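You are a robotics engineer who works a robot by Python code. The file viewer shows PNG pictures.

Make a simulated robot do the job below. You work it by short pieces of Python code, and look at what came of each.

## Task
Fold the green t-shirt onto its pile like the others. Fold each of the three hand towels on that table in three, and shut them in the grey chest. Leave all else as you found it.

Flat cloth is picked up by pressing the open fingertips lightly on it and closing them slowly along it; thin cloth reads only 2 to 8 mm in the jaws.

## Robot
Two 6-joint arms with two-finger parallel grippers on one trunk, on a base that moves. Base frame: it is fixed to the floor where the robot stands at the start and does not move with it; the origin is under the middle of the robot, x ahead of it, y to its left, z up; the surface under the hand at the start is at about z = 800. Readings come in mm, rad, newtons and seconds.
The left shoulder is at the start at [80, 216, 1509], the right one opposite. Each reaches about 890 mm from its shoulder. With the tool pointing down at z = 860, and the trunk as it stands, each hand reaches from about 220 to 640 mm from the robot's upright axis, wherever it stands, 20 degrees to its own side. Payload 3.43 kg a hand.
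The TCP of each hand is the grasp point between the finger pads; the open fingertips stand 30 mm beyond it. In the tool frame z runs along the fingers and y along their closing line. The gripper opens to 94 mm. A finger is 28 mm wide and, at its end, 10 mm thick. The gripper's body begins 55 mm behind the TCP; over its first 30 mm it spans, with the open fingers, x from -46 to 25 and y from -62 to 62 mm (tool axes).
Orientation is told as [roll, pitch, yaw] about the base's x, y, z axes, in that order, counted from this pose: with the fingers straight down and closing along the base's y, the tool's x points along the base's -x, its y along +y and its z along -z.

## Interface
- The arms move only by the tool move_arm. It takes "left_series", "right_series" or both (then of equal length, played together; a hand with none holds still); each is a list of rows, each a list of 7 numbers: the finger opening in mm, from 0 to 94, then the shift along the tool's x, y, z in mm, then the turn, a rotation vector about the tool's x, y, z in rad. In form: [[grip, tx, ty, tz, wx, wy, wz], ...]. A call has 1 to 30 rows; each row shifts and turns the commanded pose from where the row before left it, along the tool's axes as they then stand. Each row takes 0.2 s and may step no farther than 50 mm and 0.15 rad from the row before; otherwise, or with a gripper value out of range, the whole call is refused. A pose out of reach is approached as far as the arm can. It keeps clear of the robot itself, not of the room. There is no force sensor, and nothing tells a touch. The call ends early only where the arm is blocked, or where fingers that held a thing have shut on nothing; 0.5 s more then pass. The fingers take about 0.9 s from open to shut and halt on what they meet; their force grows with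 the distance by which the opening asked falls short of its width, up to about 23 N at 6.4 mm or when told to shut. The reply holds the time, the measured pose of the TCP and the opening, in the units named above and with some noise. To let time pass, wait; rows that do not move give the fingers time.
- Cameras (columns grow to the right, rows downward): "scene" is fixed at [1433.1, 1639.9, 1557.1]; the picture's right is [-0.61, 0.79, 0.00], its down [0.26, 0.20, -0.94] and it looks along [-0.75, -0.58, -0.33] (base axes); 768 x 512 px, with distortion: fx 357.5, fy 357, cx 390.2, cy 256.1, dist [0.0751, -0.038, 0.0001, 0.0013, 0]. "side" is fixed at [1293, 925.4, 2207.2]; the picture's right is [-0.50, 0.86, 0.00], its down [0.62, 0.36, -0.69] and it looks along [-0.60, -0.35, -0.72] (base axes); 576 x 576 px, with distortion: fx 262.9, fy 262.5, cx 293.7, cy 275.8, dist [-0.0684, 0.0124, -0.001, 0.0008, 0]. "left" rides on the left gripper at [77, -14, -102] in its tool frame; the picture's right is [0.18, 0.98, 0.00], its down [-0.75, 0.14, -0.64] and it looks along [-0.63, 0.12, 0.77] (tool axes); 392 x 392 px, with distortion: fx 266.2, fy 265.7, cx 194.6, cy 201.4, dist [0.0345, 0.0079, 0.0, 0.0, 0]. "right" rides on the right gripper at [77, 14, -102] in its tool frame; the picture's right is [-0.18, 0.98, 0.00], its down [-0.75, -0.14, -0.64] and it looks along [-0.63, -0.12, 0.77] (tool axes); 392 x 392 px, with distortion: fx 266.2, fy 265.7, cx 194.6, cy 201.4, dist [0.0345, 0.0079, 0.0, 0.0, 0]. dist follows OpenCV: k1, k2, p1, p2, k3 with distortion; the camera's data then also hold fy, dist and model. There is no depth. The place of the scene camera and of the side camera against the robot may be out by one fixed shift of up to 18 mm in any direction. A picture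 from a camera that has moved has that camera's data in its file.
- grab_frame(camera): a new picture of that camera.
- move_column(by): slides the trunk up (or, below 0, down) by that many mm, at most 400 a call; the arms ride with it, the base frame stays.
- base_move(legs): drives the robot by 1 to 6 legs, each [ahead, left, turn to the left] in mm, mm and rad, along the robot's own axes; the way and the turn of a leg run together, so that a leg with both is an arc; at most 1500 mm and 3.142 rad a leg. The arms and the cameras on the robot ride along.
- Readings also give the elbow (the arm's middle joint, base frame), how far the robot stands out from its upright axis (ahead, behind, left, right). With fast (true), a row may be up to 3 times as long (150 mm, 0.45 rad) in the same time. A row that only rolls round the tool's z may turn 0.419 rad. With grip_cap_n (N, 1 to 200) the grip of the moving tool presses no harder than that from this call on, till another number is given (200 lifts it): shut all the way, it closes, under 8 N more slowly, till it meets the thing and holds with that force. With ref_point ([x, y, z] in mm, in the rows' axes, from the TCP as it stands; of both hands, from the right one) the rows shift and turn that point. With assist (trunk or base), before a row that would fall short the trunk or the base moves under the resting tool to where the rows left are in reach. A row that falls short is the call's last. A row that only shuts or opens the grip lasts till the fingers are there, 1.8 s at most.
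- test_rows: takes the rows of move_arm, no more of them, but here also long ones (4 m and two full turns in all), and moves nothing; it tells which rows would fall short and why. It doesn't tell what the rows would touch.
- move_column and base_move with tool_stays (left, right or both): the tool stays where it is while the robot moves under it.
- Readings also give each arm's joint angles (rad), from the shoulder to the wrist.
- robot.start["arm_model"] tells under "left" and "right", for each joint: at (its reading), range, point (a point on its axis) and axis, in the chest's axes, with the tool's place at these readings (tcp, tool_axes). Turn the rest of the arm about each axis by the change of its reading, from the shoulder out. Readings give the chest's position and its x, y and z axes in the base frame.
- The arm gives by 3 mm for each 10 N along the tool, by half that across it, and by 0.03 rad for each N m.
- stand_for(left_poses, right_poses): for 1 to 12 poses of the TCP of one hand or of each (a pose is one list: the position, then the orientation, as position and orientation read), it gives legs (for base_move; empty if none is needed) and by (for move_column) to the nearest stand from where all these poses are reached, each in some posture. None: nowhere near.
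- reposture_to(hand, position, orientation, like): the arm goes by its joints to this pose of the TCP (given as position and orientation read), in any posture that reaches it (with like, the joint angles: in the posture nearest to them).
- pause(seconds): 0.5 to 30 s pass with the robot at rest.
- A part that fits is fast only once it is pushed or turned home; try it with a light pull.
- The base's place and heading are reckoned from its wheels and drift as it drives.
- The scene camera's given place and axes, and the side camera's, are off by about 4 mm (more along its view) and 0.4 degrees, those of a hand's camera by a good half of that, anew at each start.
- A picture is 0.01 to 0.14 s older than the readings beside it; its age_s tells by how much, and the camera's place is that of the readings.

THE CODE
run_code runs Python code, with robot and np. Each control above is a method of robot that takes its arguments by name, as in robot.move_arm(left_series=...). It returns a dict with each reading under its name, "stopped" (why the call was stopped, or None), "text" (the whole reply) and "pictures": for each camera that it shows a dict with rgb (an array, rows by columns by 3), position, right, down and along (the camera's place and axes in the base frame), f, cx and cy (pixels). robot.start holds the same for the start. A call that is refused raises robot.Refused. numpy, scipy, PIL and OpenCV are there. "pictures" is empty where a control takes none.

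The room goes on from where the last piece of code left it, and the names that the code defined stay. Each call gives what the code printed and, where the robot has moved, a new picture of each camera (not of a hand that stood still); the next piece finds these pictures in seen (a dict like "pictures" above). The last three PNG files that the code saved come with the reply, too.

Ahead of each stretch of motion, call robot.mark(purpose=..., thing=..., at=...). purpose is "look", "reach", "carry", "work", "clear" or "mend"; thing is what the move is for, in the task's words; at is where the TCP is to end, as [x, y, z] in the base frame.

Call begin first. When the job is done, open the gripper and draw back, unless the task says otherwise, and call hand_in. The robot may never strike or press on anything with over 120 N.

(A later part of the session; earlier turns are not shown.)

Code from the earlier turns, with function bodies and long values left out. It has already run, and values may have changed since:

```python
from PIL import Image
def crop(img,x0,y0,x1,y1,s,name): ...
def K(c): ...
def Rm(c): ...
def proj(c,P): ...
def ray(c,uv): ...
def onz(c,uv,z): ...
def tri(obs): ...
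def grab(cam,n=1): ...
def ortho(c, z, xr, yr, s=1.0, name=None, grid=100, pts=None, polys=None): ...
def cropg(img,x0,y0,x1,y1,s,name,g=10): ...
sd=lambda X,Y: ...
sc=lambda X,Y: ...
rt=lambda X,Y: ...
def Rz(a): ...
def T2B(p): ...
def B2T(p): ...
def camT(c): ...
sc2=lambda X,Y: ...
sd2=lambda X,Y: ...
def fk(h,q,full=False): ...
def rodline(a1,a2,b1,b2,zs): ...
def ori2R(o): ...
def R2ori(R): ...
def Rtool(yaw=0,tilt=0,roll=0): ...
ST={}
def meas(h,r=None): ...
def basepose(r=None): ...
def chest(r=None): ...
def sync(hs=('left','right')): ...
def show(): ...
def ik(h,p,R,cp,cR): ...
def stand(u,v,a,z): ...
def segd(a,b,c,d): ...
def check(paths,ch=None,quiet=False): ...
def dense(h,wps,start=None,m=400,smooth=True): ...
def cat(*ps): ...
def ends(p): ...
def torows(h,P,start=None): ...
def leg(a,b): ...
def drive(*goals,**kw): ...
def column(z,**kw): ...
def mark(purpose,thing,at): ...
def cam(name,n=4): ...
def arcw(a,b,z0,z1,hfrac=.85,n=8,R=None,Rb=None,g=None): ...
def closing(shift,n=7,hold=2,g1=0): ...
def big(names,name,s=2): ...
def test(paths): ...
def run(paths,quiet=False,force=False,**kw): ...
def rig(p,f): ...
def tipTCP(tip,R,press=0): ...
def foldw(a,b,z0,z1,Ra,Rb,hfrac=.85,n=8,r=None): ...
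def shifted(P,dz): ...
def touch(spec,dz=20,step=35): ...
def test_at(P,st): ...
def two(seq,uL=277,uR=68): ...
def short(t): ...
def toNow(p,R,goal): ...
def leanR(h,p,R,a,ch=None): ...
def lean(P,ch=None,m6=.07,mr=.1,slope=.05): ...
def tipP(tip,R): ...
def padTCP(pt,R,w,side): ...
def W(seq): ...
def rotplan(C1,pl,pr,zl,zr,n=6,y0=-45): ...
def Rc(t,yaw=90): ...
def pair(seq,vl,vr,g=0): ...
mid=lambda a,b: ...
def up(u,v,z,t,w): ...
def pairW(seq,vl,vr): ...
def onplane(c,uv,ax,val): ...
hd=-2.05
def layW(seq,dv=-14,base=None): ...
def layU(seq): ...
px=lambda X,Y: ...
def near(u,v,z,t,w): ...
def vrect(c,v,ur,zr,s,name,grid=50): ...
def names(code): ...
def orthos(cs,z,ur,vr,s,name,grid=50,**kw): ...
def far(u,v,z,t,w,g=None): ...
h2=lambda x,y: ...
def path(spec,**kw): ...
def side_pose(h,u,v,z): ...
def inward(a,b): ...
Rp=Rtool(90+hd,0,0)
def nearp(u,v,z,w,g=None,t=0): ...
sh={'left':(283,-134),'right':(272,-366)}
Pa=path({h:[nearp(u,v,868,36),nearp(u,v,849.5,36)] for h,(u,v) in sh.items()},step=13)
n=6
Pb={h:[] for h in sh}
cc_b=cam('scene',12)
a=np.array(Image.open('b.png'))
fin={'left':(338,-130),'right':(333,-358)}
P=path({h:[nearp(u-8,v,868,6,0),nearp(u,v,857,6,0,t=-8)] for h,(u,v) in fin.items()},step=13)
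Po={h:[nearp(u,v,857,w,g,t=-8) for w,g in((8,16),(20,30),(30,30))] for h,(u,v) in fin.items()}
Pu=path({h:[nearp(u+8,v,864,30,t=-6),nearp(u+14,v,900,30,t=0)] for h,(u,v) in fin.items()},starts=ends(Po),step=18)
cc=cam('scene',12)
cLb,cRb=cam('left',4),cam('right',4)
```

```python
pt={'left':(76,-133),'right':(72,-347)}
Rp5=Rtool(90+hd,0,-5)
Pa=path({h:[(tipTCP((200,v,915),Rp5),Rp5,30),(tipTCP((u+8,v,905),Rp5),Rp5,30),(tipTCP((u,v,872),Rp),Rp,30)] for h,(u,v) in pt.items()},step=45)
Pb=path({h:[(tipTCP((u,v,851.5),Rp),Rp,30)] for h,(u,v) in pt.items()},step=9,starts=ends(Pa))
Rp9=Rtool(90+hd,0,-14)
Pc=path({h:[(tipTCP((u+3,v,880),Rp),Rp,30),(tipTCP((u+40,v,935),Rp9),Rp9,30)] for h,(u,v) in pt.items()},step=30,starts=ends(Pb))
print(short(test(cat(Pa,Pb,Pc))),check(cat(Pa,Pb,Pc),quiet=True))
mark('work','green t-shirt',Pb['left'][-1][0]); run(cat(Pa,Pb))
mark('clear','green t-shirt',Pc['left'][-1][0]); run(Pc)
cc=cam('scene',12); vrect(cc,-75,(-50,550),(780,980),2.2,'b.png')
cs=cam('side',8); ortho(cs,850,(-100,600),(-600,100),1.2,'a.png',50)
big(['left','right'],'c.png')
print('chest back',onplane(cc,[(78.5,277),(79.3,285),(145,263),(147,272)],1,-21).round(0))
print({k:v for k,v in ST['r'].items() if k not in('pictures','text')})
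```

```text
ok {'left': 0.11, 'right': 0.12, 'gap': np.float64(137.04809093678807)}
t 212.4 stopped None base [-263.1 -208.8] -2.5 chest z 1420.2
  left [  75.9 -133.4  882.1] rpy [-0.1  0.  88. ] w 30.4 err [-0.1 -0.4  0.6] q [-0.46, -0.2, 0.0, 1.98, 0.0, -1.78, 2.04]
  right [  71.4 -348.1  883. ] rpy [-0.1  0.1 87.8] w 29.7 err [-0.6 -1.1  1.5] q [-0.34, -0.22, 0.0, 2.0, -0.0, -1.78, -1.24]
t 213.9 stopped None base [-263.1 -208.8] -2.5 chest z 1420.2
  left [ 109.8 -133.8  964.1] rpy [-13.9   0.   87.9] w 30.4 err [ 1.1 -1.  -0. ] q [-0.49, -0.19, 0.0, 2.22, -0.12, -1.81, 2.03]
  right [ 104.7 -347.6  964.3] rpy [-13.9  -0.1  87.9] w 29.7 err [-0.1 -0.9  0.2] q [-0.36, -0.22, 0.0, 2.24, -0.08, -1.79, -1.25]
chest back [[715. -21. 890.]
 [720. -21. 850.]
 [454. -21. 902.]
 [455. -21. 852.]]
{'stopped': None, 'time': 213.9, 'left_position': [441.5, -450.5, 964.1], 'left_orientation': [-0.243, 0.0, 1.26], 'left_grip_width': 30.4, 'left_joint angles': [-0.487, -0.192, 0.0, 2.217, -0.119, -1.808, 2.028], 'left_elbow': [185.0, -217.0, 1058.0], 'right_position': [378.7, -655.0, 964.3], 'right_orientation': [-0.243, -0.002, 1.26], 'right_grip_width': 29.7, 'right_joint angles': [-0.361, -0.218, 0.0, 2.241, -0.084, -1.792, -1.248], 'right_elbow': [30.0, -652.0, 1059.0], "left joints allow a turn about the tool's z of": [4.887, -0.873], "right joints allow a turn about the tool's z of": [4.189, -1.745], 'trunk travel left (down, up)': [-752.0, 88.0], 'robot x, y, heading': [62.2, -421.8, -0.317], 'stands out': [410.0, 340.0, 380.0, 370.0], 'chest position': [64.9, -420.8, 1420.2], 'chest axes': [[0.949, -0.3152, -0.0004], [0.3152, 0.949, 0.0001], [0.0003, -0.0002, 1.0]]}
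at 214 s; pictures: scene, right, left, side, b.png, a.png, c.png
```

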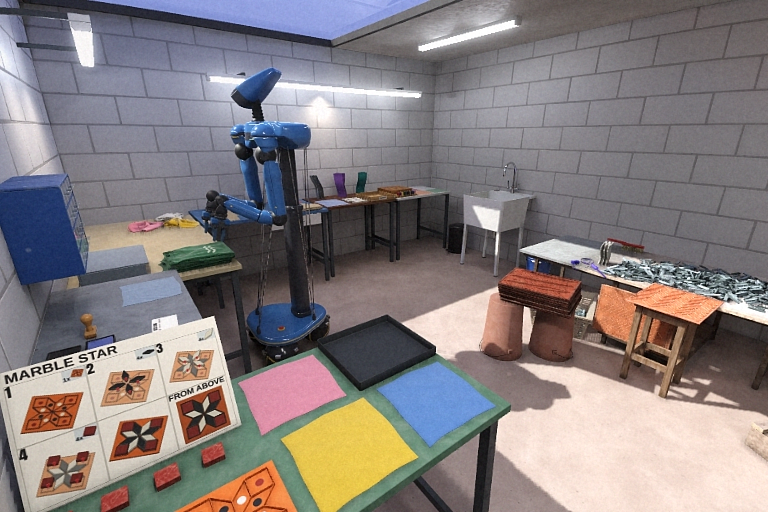

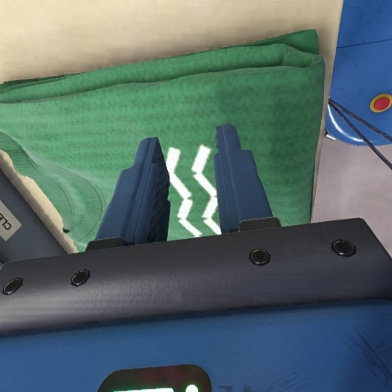

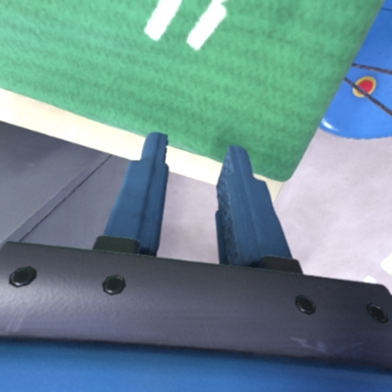

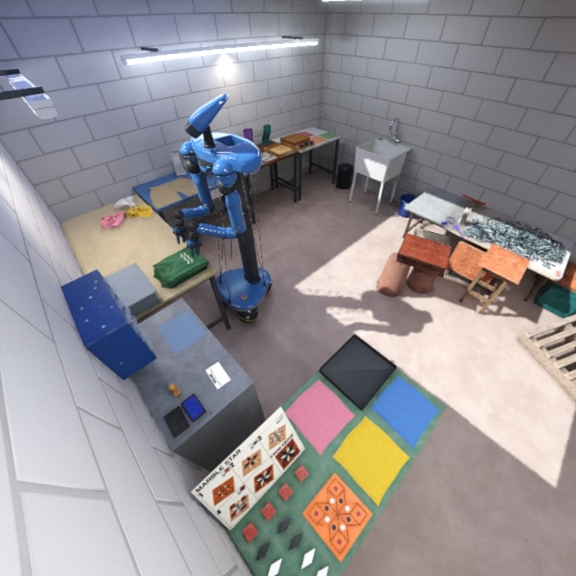

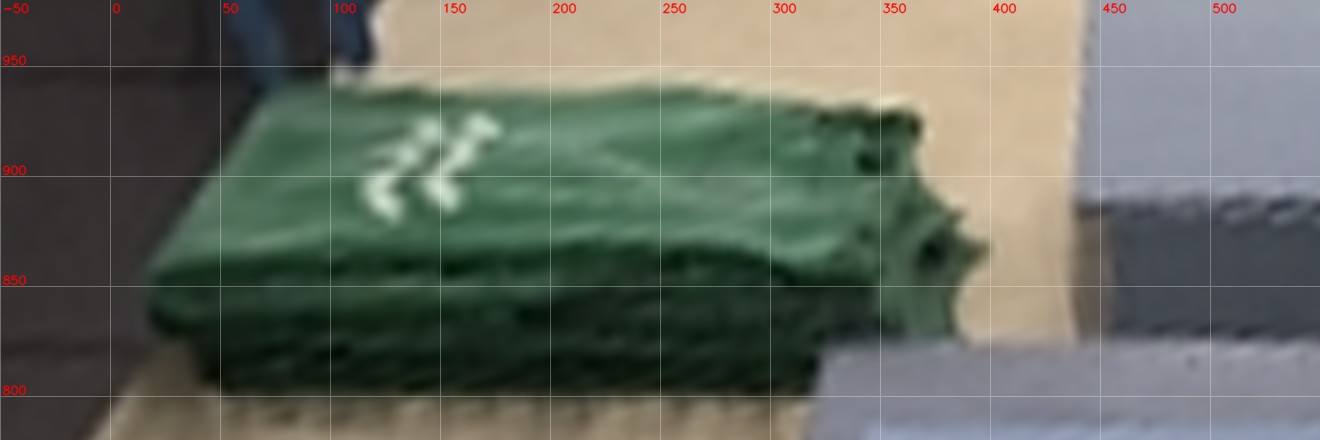

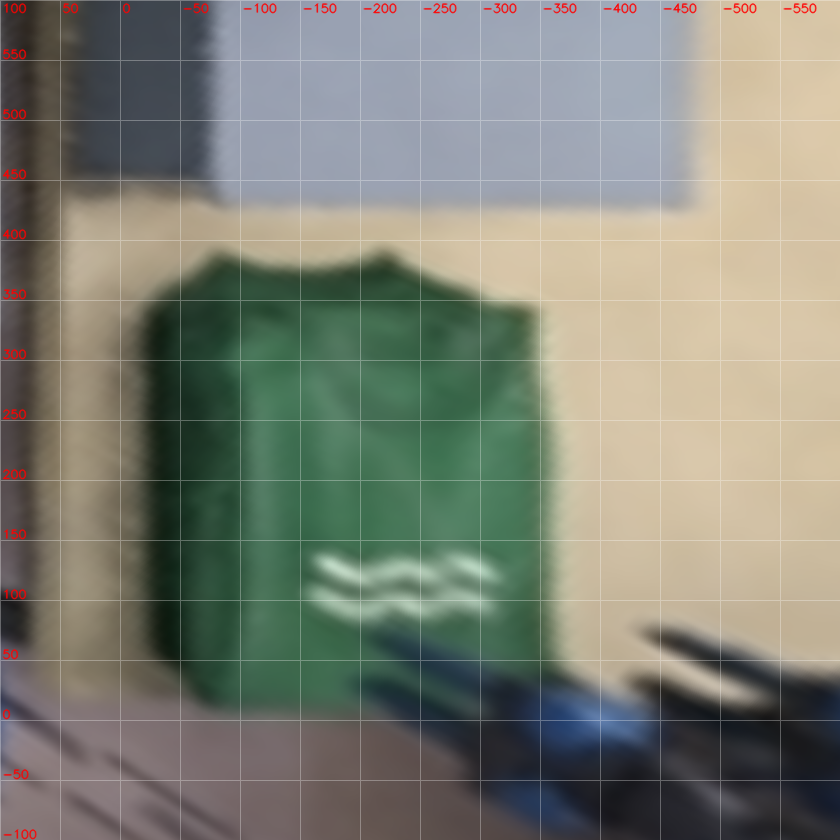

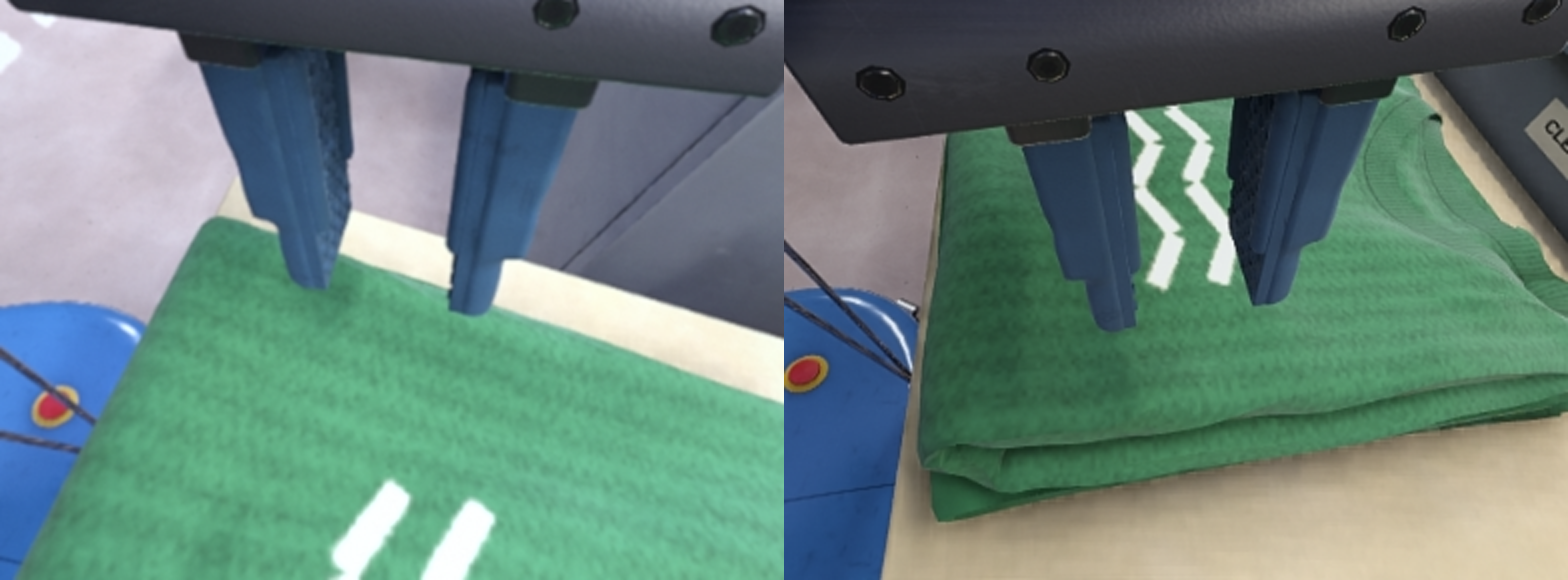

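```python
cropg(cc['rgb'],235,130,345,380,4.5,'a.png',20)
cropg(cs['rgb'],200,150,290,330,6,'b.png',10)
```

```text
(a1, a2, b1, b2, zs)
at 214 s; pictures: a.png, b.png
```

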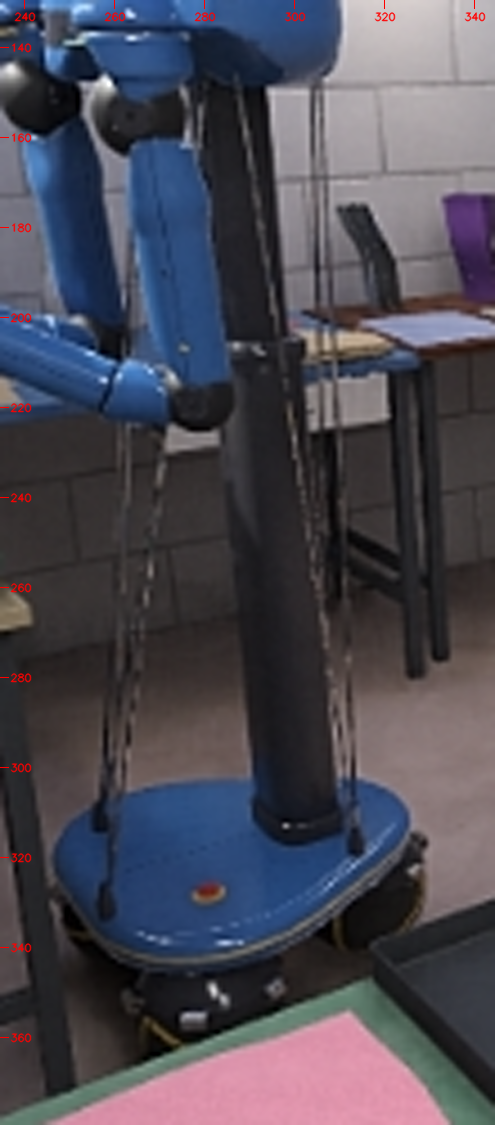

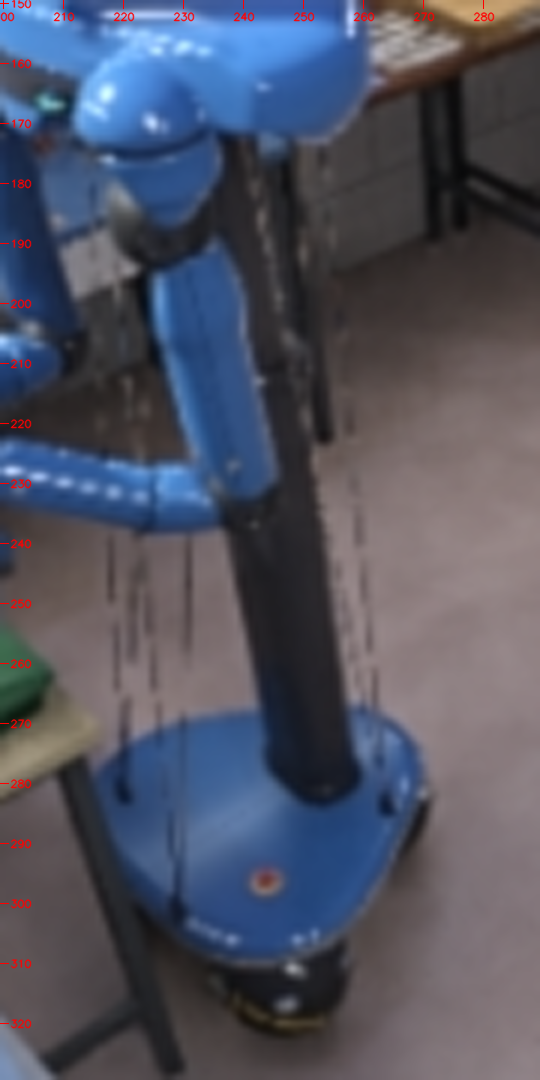

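```python
bf=np.array([-263-26,-209+27.]); hb=np.radians(-0.4)   # base in the fixed frame
for nm,a,b in (('left anchor',(228.8,302.5),(257.8,332)),('right anchor',(219.8,282),(256.3,313))):
    p,e=tri([(cs,a),(cc,b)]); print(nm,(p-np.r_[bf,0]).round(0),np.round(e,1))
n1=np.cross(*ray(cc,[(258.3,326),(270.3,225)])); n2=np.cross(*ray(cs,[(229,298),(230.7,240)]))
for z in (400,770,800):
    print(np.linalg.solve(np.array([n1,n2,[0,0,1]]),[n1@cc['position'],n2@cs['position'],z])-np.r_[bf,0])
# lid arc
def lidpose(phi,t,w,ins,v,edge,ang,Rl=279,zh=901.5,off=0):
    """fork pose: lid's front edge (mid thickness) lies ins mm inside the tips, off mm from the jaw's middle toward the lower pad"""
    d=np.array([np.cos(np.radians(ang)),np.sin(np.radians(ang)),0]); ph=np.radians(phi)
    hinge=np.array([edge,v,zh])+Rl*d
    e=hinge-Rl*np.cos(ph)*d+[0,0,Rl*np.sin(ph)]
    R=Rtool(90+ang,0,-t)
    return (e+(ins-30)*R[:,2]-off*R[:,1],R,w)
arc={'left':[lidpose(p,52+p*0.0,50,14,-330,455,-3.3) for p in range(0,111,10)]}
for hdg in (-40,-47,-55):
  for Hs in (1420,1360,1300):
    st=stand(-205,-440,hdg,Hs); print(hdg,Hs,check(arc,st,quiet=True),short(test_at(arc,st)))
```

```text
left anchor [229.  95. 273.] [1.6 1.6]
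right anchor [ 147. -189.  269.] [5.2 5.2]
[211.3 116.3 400. ]
[131.7 128.9 770. ]
[125.3 130.  800. ]
-40 1420 {'left': 0.13} ok
-40 1360 {'left': 0.21} ok
-40 1300 {'left': 0.24} ok
-47 1420 {'left': 0.25} L:1, 2, 3, 4, 5, 6, 7, 8, 9, 10, 11, 12 the arm would meet the robot's body
-47 1360 {'left': 0.32} L:1, 2, 3, 4, 5, 6, 7, 8, 9, 10, 11, 12 the arm would meet the robot's body
-47 1300 {'left': 0.23} L:1, 2, 3, 4, 5, 6, 7, 8 the arm would meet the robot's body
-55 1420 {'left': 0.34} L:1, 2, 3, 4, 5, 6, 7, 8, 9, 10, 11, 12 the arm would meet the robot's body
-55 1360 {'left': 0.3} L:1, 2, 3, 4, 5, 6, 7, 8, 9, 10, 11, 12 the arm would meet the robot's body
-55 1300 {'left': 0.21} L:1, 2, 3, 4, 5, 6, 7, 8, 9, 10, 11, 12 the arm would meet the robot's body
at 214 s; pictures: scene, side
```

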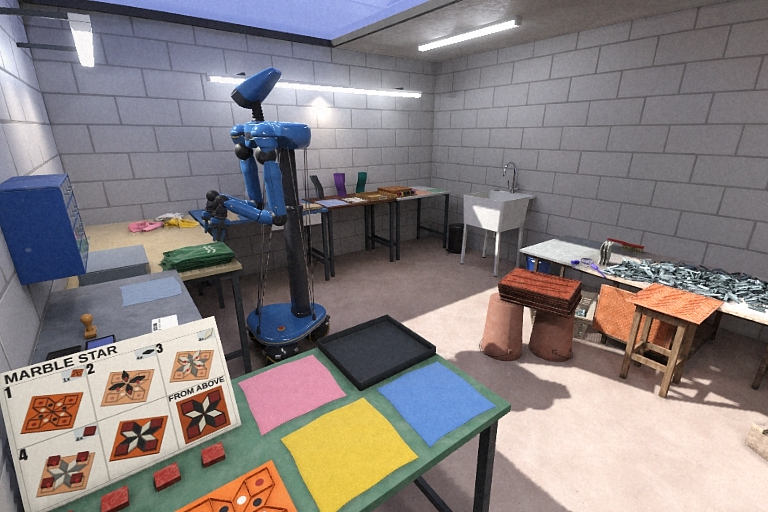

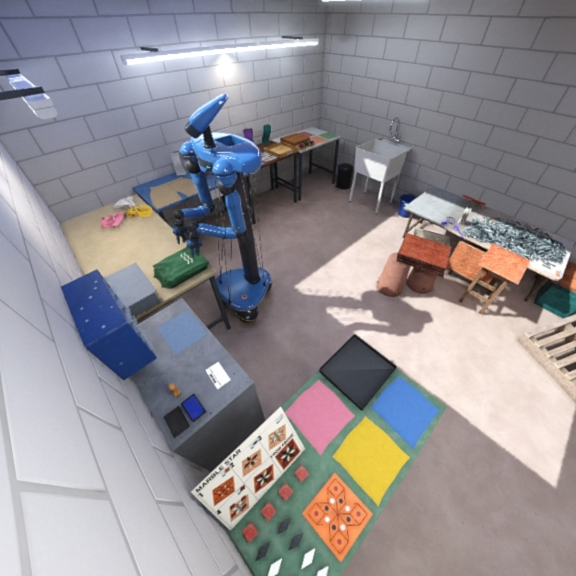

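```python
mark('reach','grey chest',(430,-330,925))
drive((-268,-410,-8),(-205,-440,-40))
cs=cam('side',4)
pre={'left':[lidpose(0,52,50,-45,-330,455,-3.3,off=-12)]}
P=path(pre,step=40); print(short(test(P)),check(P,quiet=True),len(P['left'])); print([np.round(p).tolist() for p,R,g in P['left']])
```

```text
t 217.3 stopped None base [-207.7 -437. ] -40.0 chest z 1420.2
  left [ 135.1 -603.   964.1] rpy [-13.9   0.   50.6] w 30.4 err [0. 0. 0.] q [-0.48, -0.19, 0.0, 2.22, -0.12, -1.81, 2.03]
  right [   1.2 -770.7  965. ] rpy [-13.9   0.   50.6] w 29.7 err [0. 0. 0.] q [-0.36, -0.22, 0.0, 2.24, -0.08, -1.79, -1.25]
L:8, 9, 10, 11 the arm would meet the robot's body {'left': 0.24} 11
[[148.0, -589.0, 963.0], [173.0, -562.0, 960.0], [198.0, -534.0, 958.0], [224.0, -506.0, 955.0], [249.0, -478.0, 952.0], [275.0, -451.0, 950.0], [300.0, -423.0, 947.0], [325.0, -395.0, 945.0], [351.0, -368.0, 942.0], [376.0, -340.0, 940.0], [389.0, -326.0, 938.0]]
at 217 s; pictures: scene, right, left, side
```

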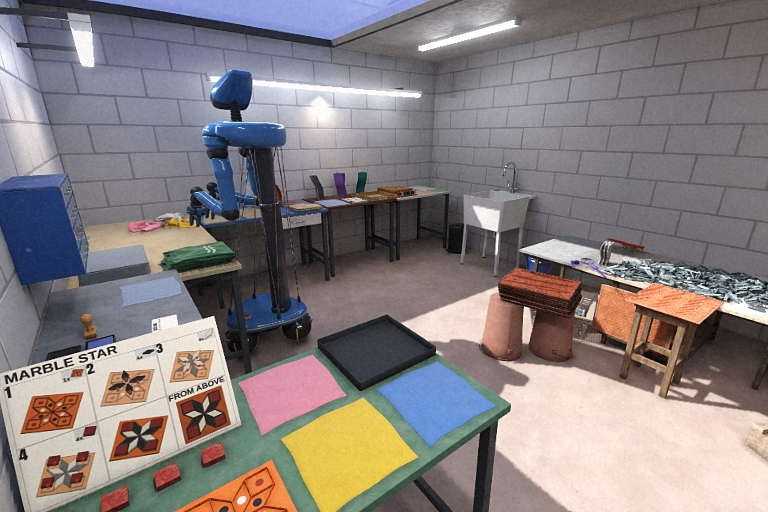

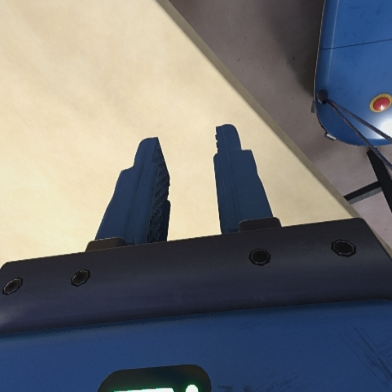

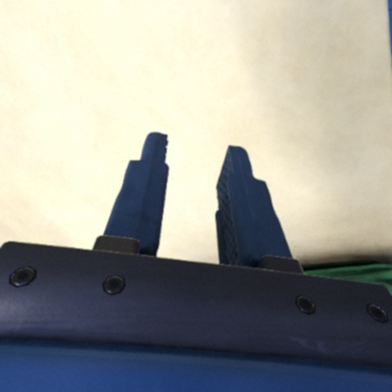

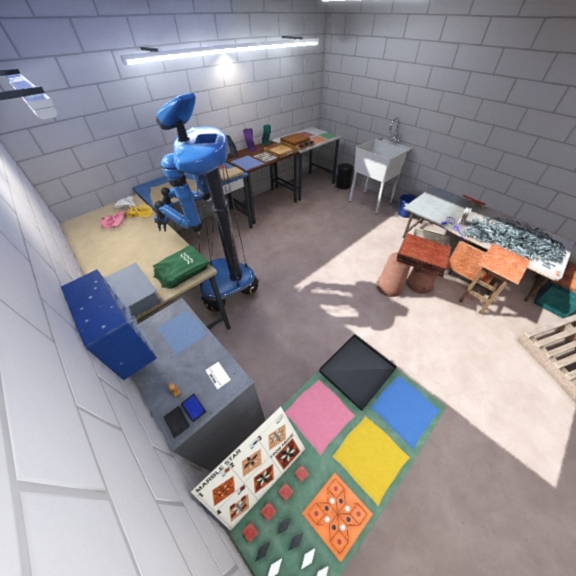

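```python
for v in (-300,-350,-400):
  for t in (40,46,52):
    res=[]
    for ins in (-45,-25,-5,12):
        P=path({'left':[lidpose(0,t,50,ins,v,448+(v+433)*.06,-3.3,off=-14)]},step=50)
        res.append(short(test(P))[:14])
    print(v,t,res)
```

```text
-300 40 ['L:7, 8, 9, 10 ', 'L:7, 8, 9, 10 ', 'L:8, 9 the arm', 'ok']
-300 46 ['L:7, 8, 9, 10 ', 'L:7, 8, 9, 10 ', 'L:7, 8, 9, 10 ', 'L:7, 8, 9, 10 ']
-300 52 ['L:6, 7, 8, 9, ', 'L:7, 8, 9, 10 ', 'L:7, 8, 9, 10 ', 'L:7, 8, 9, 10 ']
-350 40 ['ok', 'ok', 'ok', 'ok']
-350 46 ['L:7, 8, 9 the ', 'L:8, 9 the arm', 'ok', 'ok']
-350 52 ['L:7, 8, 9 the ', 'L:7, 8, 9 the ', 'L:8, 9 the arm', 'ok']
-400 40 ['ok', 'ok', 'ok', 'ok']
-400 46 ['ok', 'ok', 'ok', 'ok']
-400 52 ['ok', 'ok', 'ok', 'ok']
at 217 s; pictures: scene, side
```

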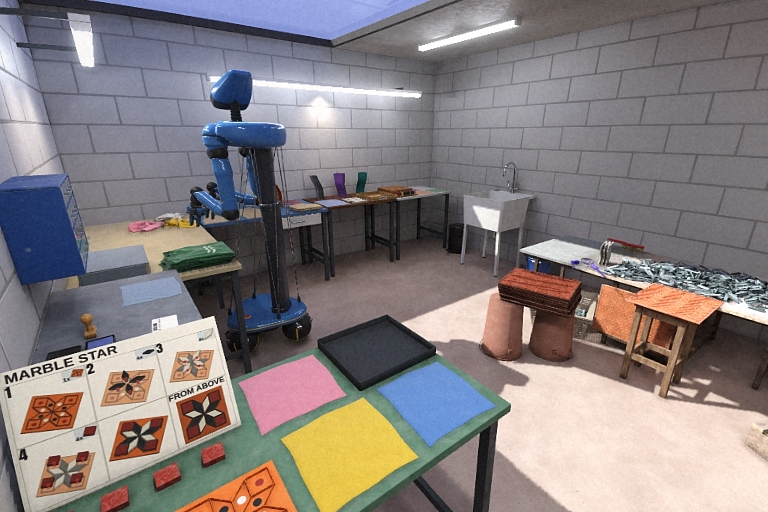

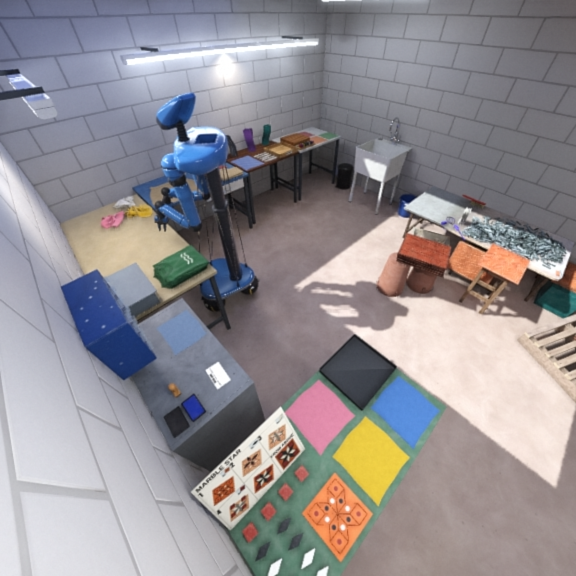

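```python
def lowpad(u,v,z,t,w,ang=-3.3):
    R=Rtool(90+ang,0,-t); return (padTCP((u,v,z),R,w,+1),R,w)
P=path({'left':[lowpad(415,-395,890,55,50)]},step=42)
print(short(test(P)),check(P,quiet=True),len(P['left']))
mark('reach','grey chest',P['left'][-1][0]); run(P)
cL=cam('left',4)
big(['left'],'c.png',3)
```

```text
ok {'left': 0.25} 10
t 219.8 stopped None base [-207.6 -437.1] -40.0 chest z 1420.2
  left [ 404.7 -394.8  927.9] rpy [-54.8   0.   86.6] w 49.2 err [-0.  -0.4  0.2] q [0.45, -0.3, 0.0, 1.93, -0.24, -0.7, 1.86]
  right [   1.5 -771.6  964.7] rpy [-13.9  -0.1  50.6] w 29.7 err [ 0.3 -0.8 -0.3] q [-0.36, -0.22, 0.0, 2.24, -0.08, -1.79, -1.25]
at 220 s; pictures: scene, left, side, c.png
```

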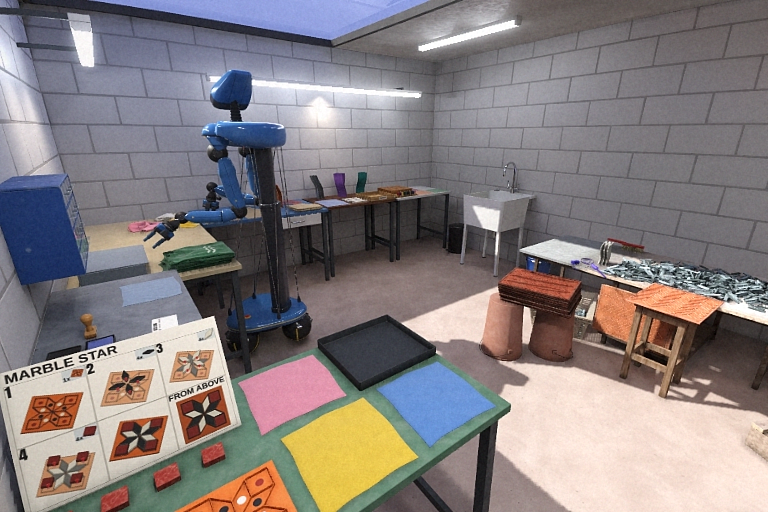

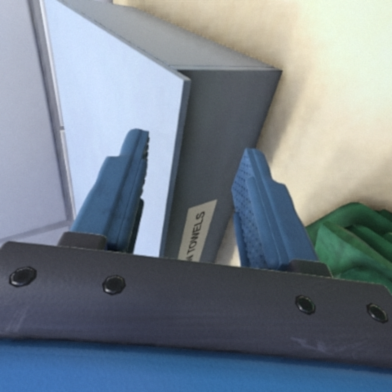

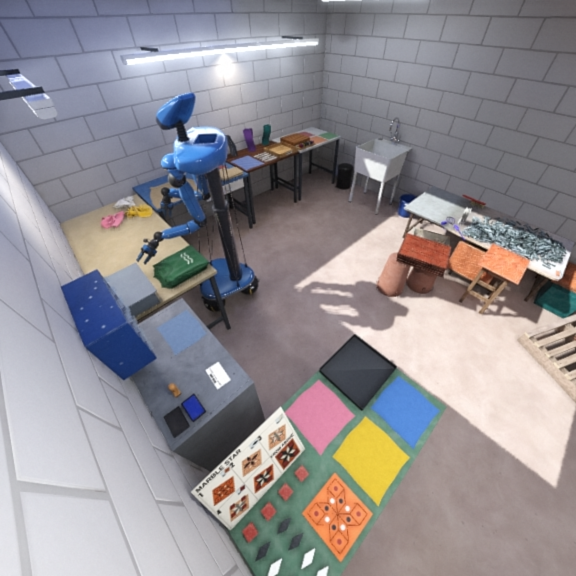

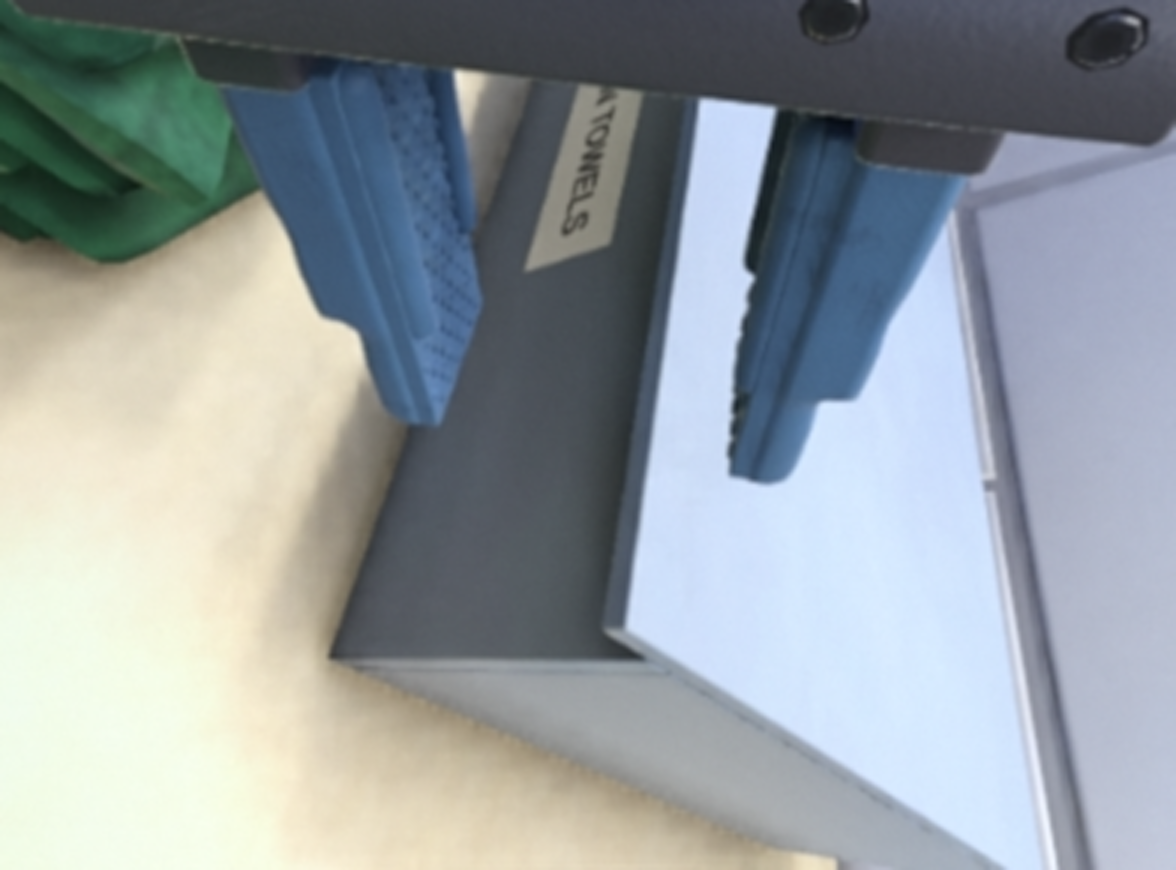

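```python
def bg(X,Y,s=3,x0=0): return (392-(X-x0+.5)/s-.5,290-(Y+.5)/s-.5)
b=onz(cL,[bg(329,657),bg(528,85),bg(790,849)],800); print('bottom',b.round(1)); ang=np.degrees(np.arctan2(-(b[1,0]-b[0,0]),b[1,1]-b[0,1])); print('ang',ang,np.degrees(np.arctan2(b[2,1]-b[0,1],b[2,0]-b[0,0])))
print('body top corner',onplane(cL,[bg(645,660)],0,b[0,0]).round(1), onplane(cL,[bg(645,660)],1,b[0,1]).round(1))
for z in (896,900,904): print(z,'low',onz(cL,[bg(603,630)],z).round(1),'top',onz(cL,[bg(624,627),bg(699,100),bg(1043,868),bg(950,235),bg(1005,868)],z+4).round(1).tolist())
```

```text
bottom [[ 471.7 -431.1  800. ]
 [ 480.2 -188.1  800. ]
 [ 755.3 -441.   800. ]]
ang -1.9967692033894677 -2.004150821559667
body top corner [[ 471.7 -431.3  900.4]] [[ 472.6 -431.1  899.7]]
896 low [[ 462.3 -428.3  896. ]] top [[463.7, -427.4, 900.0], [471.2, -262.5, 900.0], [781.8, -431.6, 900.0], [808.8, -64.4, 900.0], [722.3, -438.0, 900.0]]
900 low [[ 457.  -429.8  900. ]] top [[458.1, -429.0, 904.0], [465.3, -270.8, 904.0], [763.3, -433.0, 904.0], [789.2, -80.7, 904.0], [706.2, -439.2, 904.0]]
904 low [[ 451.6 -431.3  904. ]] top [[452.5, -430.6, 908.0], [459.4, -279.1, 908.0], [744.8, -434.4, 908.0], [769.6, -97.0, 908.0], [690.1, -440.3, 908.0]]
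at 220 s; pictures: none, as the robot has not moved
```

```python
cropg(cL['rgb'],20,0,200,90,7,'a.png',10)
cc=cam('scene',16); cropg(cc['rgb'],50,235,160,300,11,'b.png',10)
print(onz(cL,[bg(835,860),bg(810,853)],800).round(1), cL['position'])
```

```text
[[ 807.1 -439.4  800. ]
 [ 777.4 -440.   800. ]] [ 324.9 -466.7  998.7]
at 220 s; pictures: a.png, b.png
```

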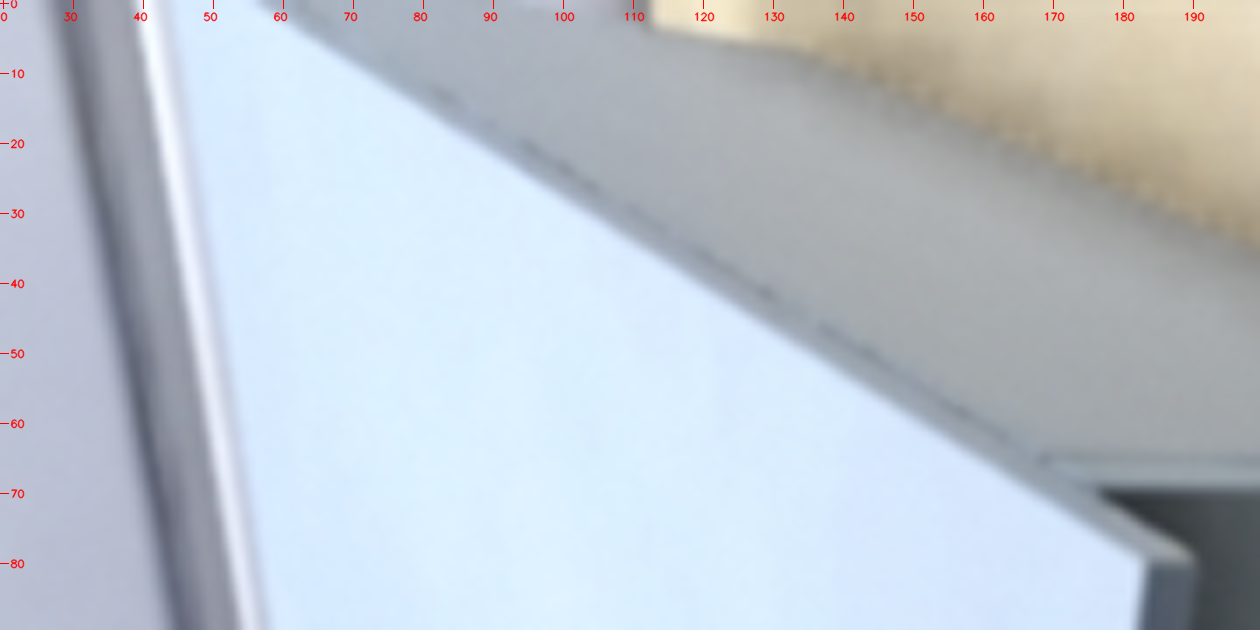

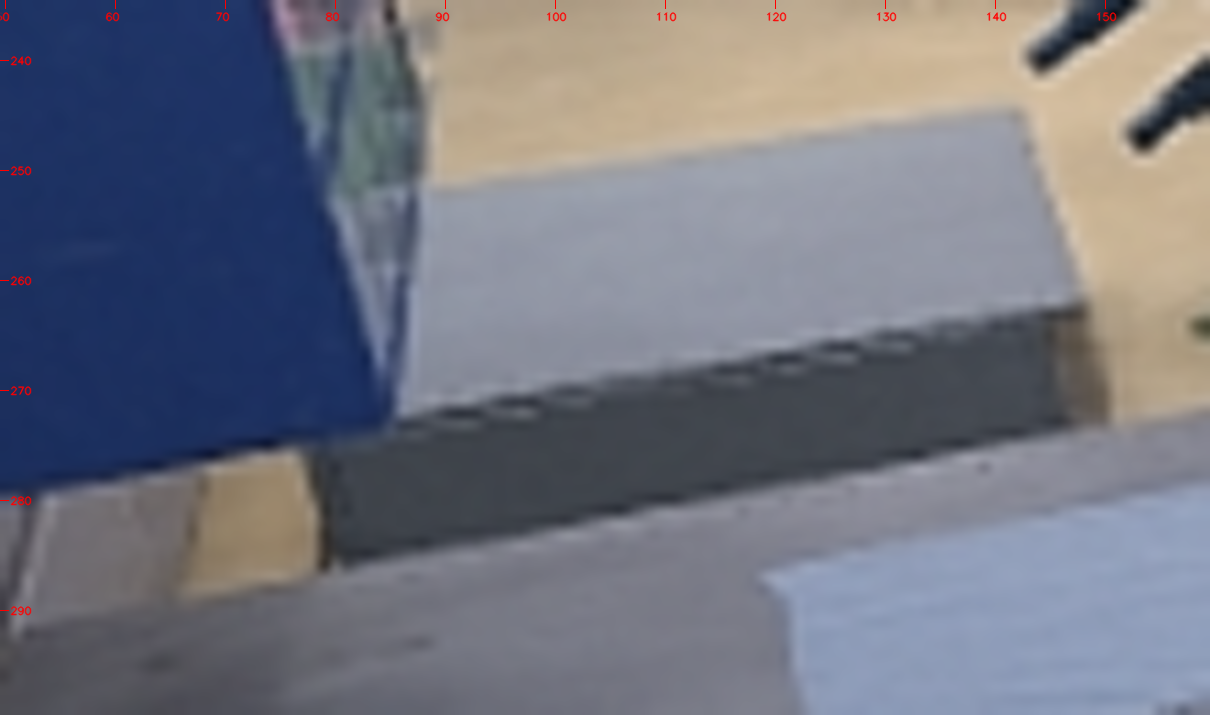

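```python
LID=dict(u=457.5,v=-395.,ang=-2.0,R=282.,z=902.)
def lidp(phi,t,w,ins,gap=0):
    """lower pad under the lid, its tip ins mm from the lid's edge"""
    a=np.radians(LID['ang']); d=np.array([np.cos(a),np.sin(a),0]); ph=np.radians(phi); Z=np.array([0,0,1.])
    hinge=np.array([LID['u'],LID['v'],LID['z']])+LID['R']*d
    r=-np.cos(ph)*d+np.sin(ph)*Z; nrm=np.sin(ph)*d+np.cos(ph)*Z
    e=hinge+LID['R']*r-(2+gap)*nrm
    R=Rtool(90+LID['ang'],0,-t)
    tip=e+ins*R[:,2] if phi<90-t else e-ins*r
    return (padTCP(tip,R,w,+1),R,w)
Pa=path({'left':[lidp(0,55,46,12,gap=3.5)]},step=18)
Pb=path({'left':[lidp(p,55,46,i) for p,i in ((2,12),(8,13),(16,18),(24,22),(32,25))]},step=26,starts=ends(Pa))
Pc=path({'left':[lidp(p,t,40,i) for p,t,i in ((42,55,26),(52,54,26),(62,53,26),(72,52,26),(80,51,26),(88,50,26),(94,50,26))]},step=32,starts=ends(Pb))
print(short(test(cat(Pa,Pb,Pc))),check(cat(Pa,Pb,Pc),quiet=True))
mark('work','grey chest',Pc['left'][-1][0]); run(cat(Pa,Pb))
big(['left'],'c.png',2)
cc=cam('scene',4); cropg(cc['rgb'],50,180,200,300,7,'b.png',10)
```

```text
ok {'left': 0.53}
t 222.5 stopped None base [-207.6 -437.1] -40.0 chest z 1420.2
  left [ 508.1 -397.4 1072.6] rpy [-54.8   0.   87.9] w 46.5 err [-0.3 -0.7  1.2] q [0.51, 0.06, 0.0, 2.04, -0.14, -1.16, 1.72]
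  right [   1.5 -771.6  964.7] rpy [-13.9  -0.1  50.6] w 29.7 err [ 0.3 -0.8 -0.3] q [-0.36, -0.22, 0.0, 2.24, -0.08, -1.79, -1.25]
at 223 s; pictures: scene, left, side, c.png, b.png
```

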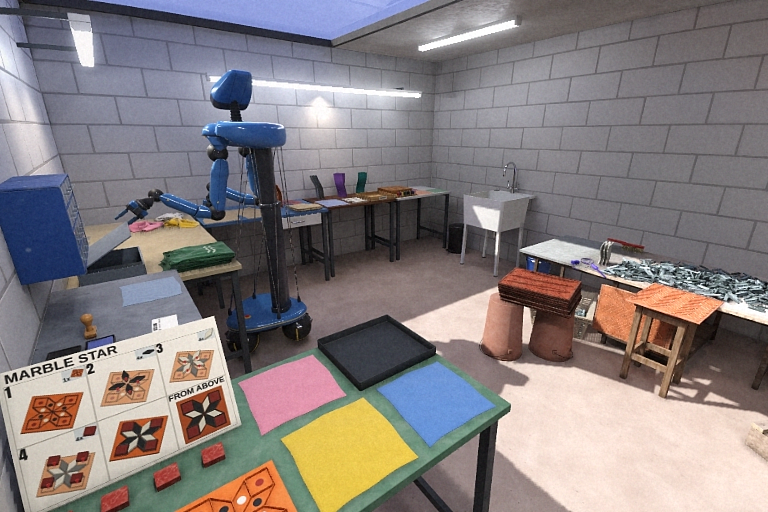

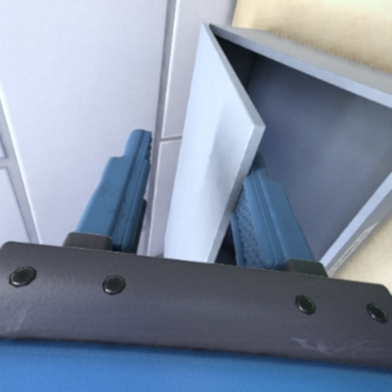

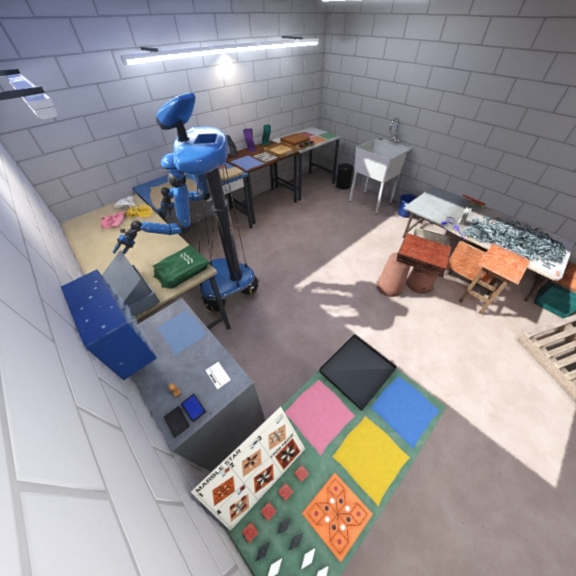

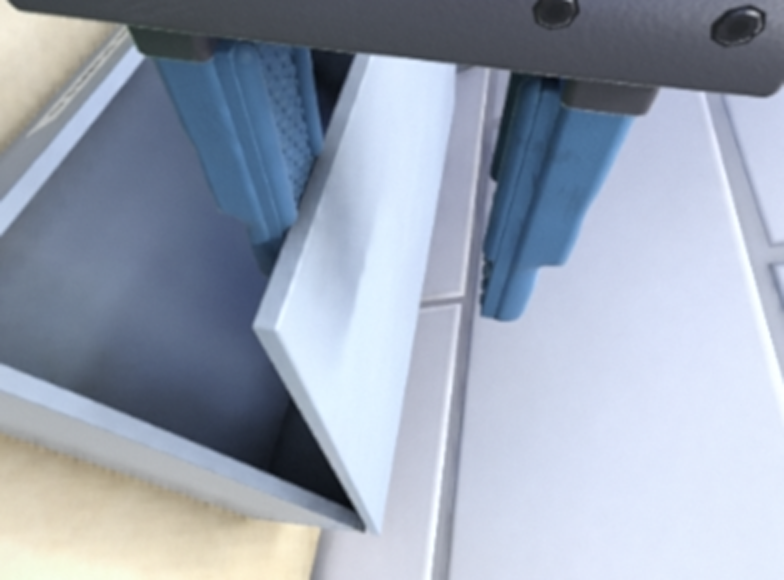

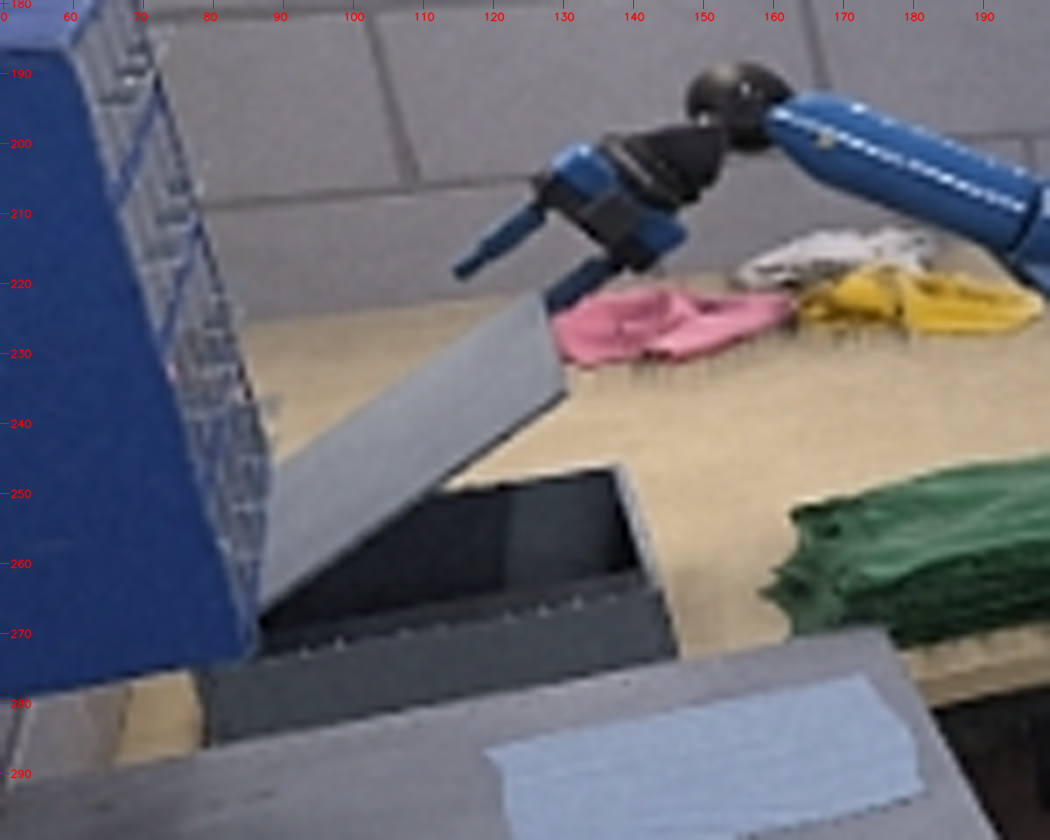

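```python
Pc=path({'left':[lidp(p,t,40,i) for p,t,i in ((42,55,26),(52,54,26),(62,53,26),(72,52,26),(80,51,26),(86,50,26))]},step=32)
run(Pc)
big(['left'],'c.png',2); cL=cam('left',3)
cs=cam('side',4); cropg(cs['rgb'],60,200,200,330,7,'b.png',10)
```

```text
t 224.8 stopped None base [-207.6 -437.1] -40.0 chest z 1420.2
  left [ 709.7 -404.4 1191.9] rpy [-50.   -0.1  88. ] w 40.3 err [ 0.4 -0.6  0.1] q [0.56, 0.76, 0.0, 1.39, -0.08, -1.28, 1.66]
  right [   1.8 -771.5  964.6] rpy [-13.8  -0.1  50.6] w 29.7 err [ 0.6 -0.8 -0.4] q [-0.36, -0.22, 0.0, 2.24, -0.08, -1.79, -1.25]
at 225 s; pictures: scene, left, side, c.png, b.png
```

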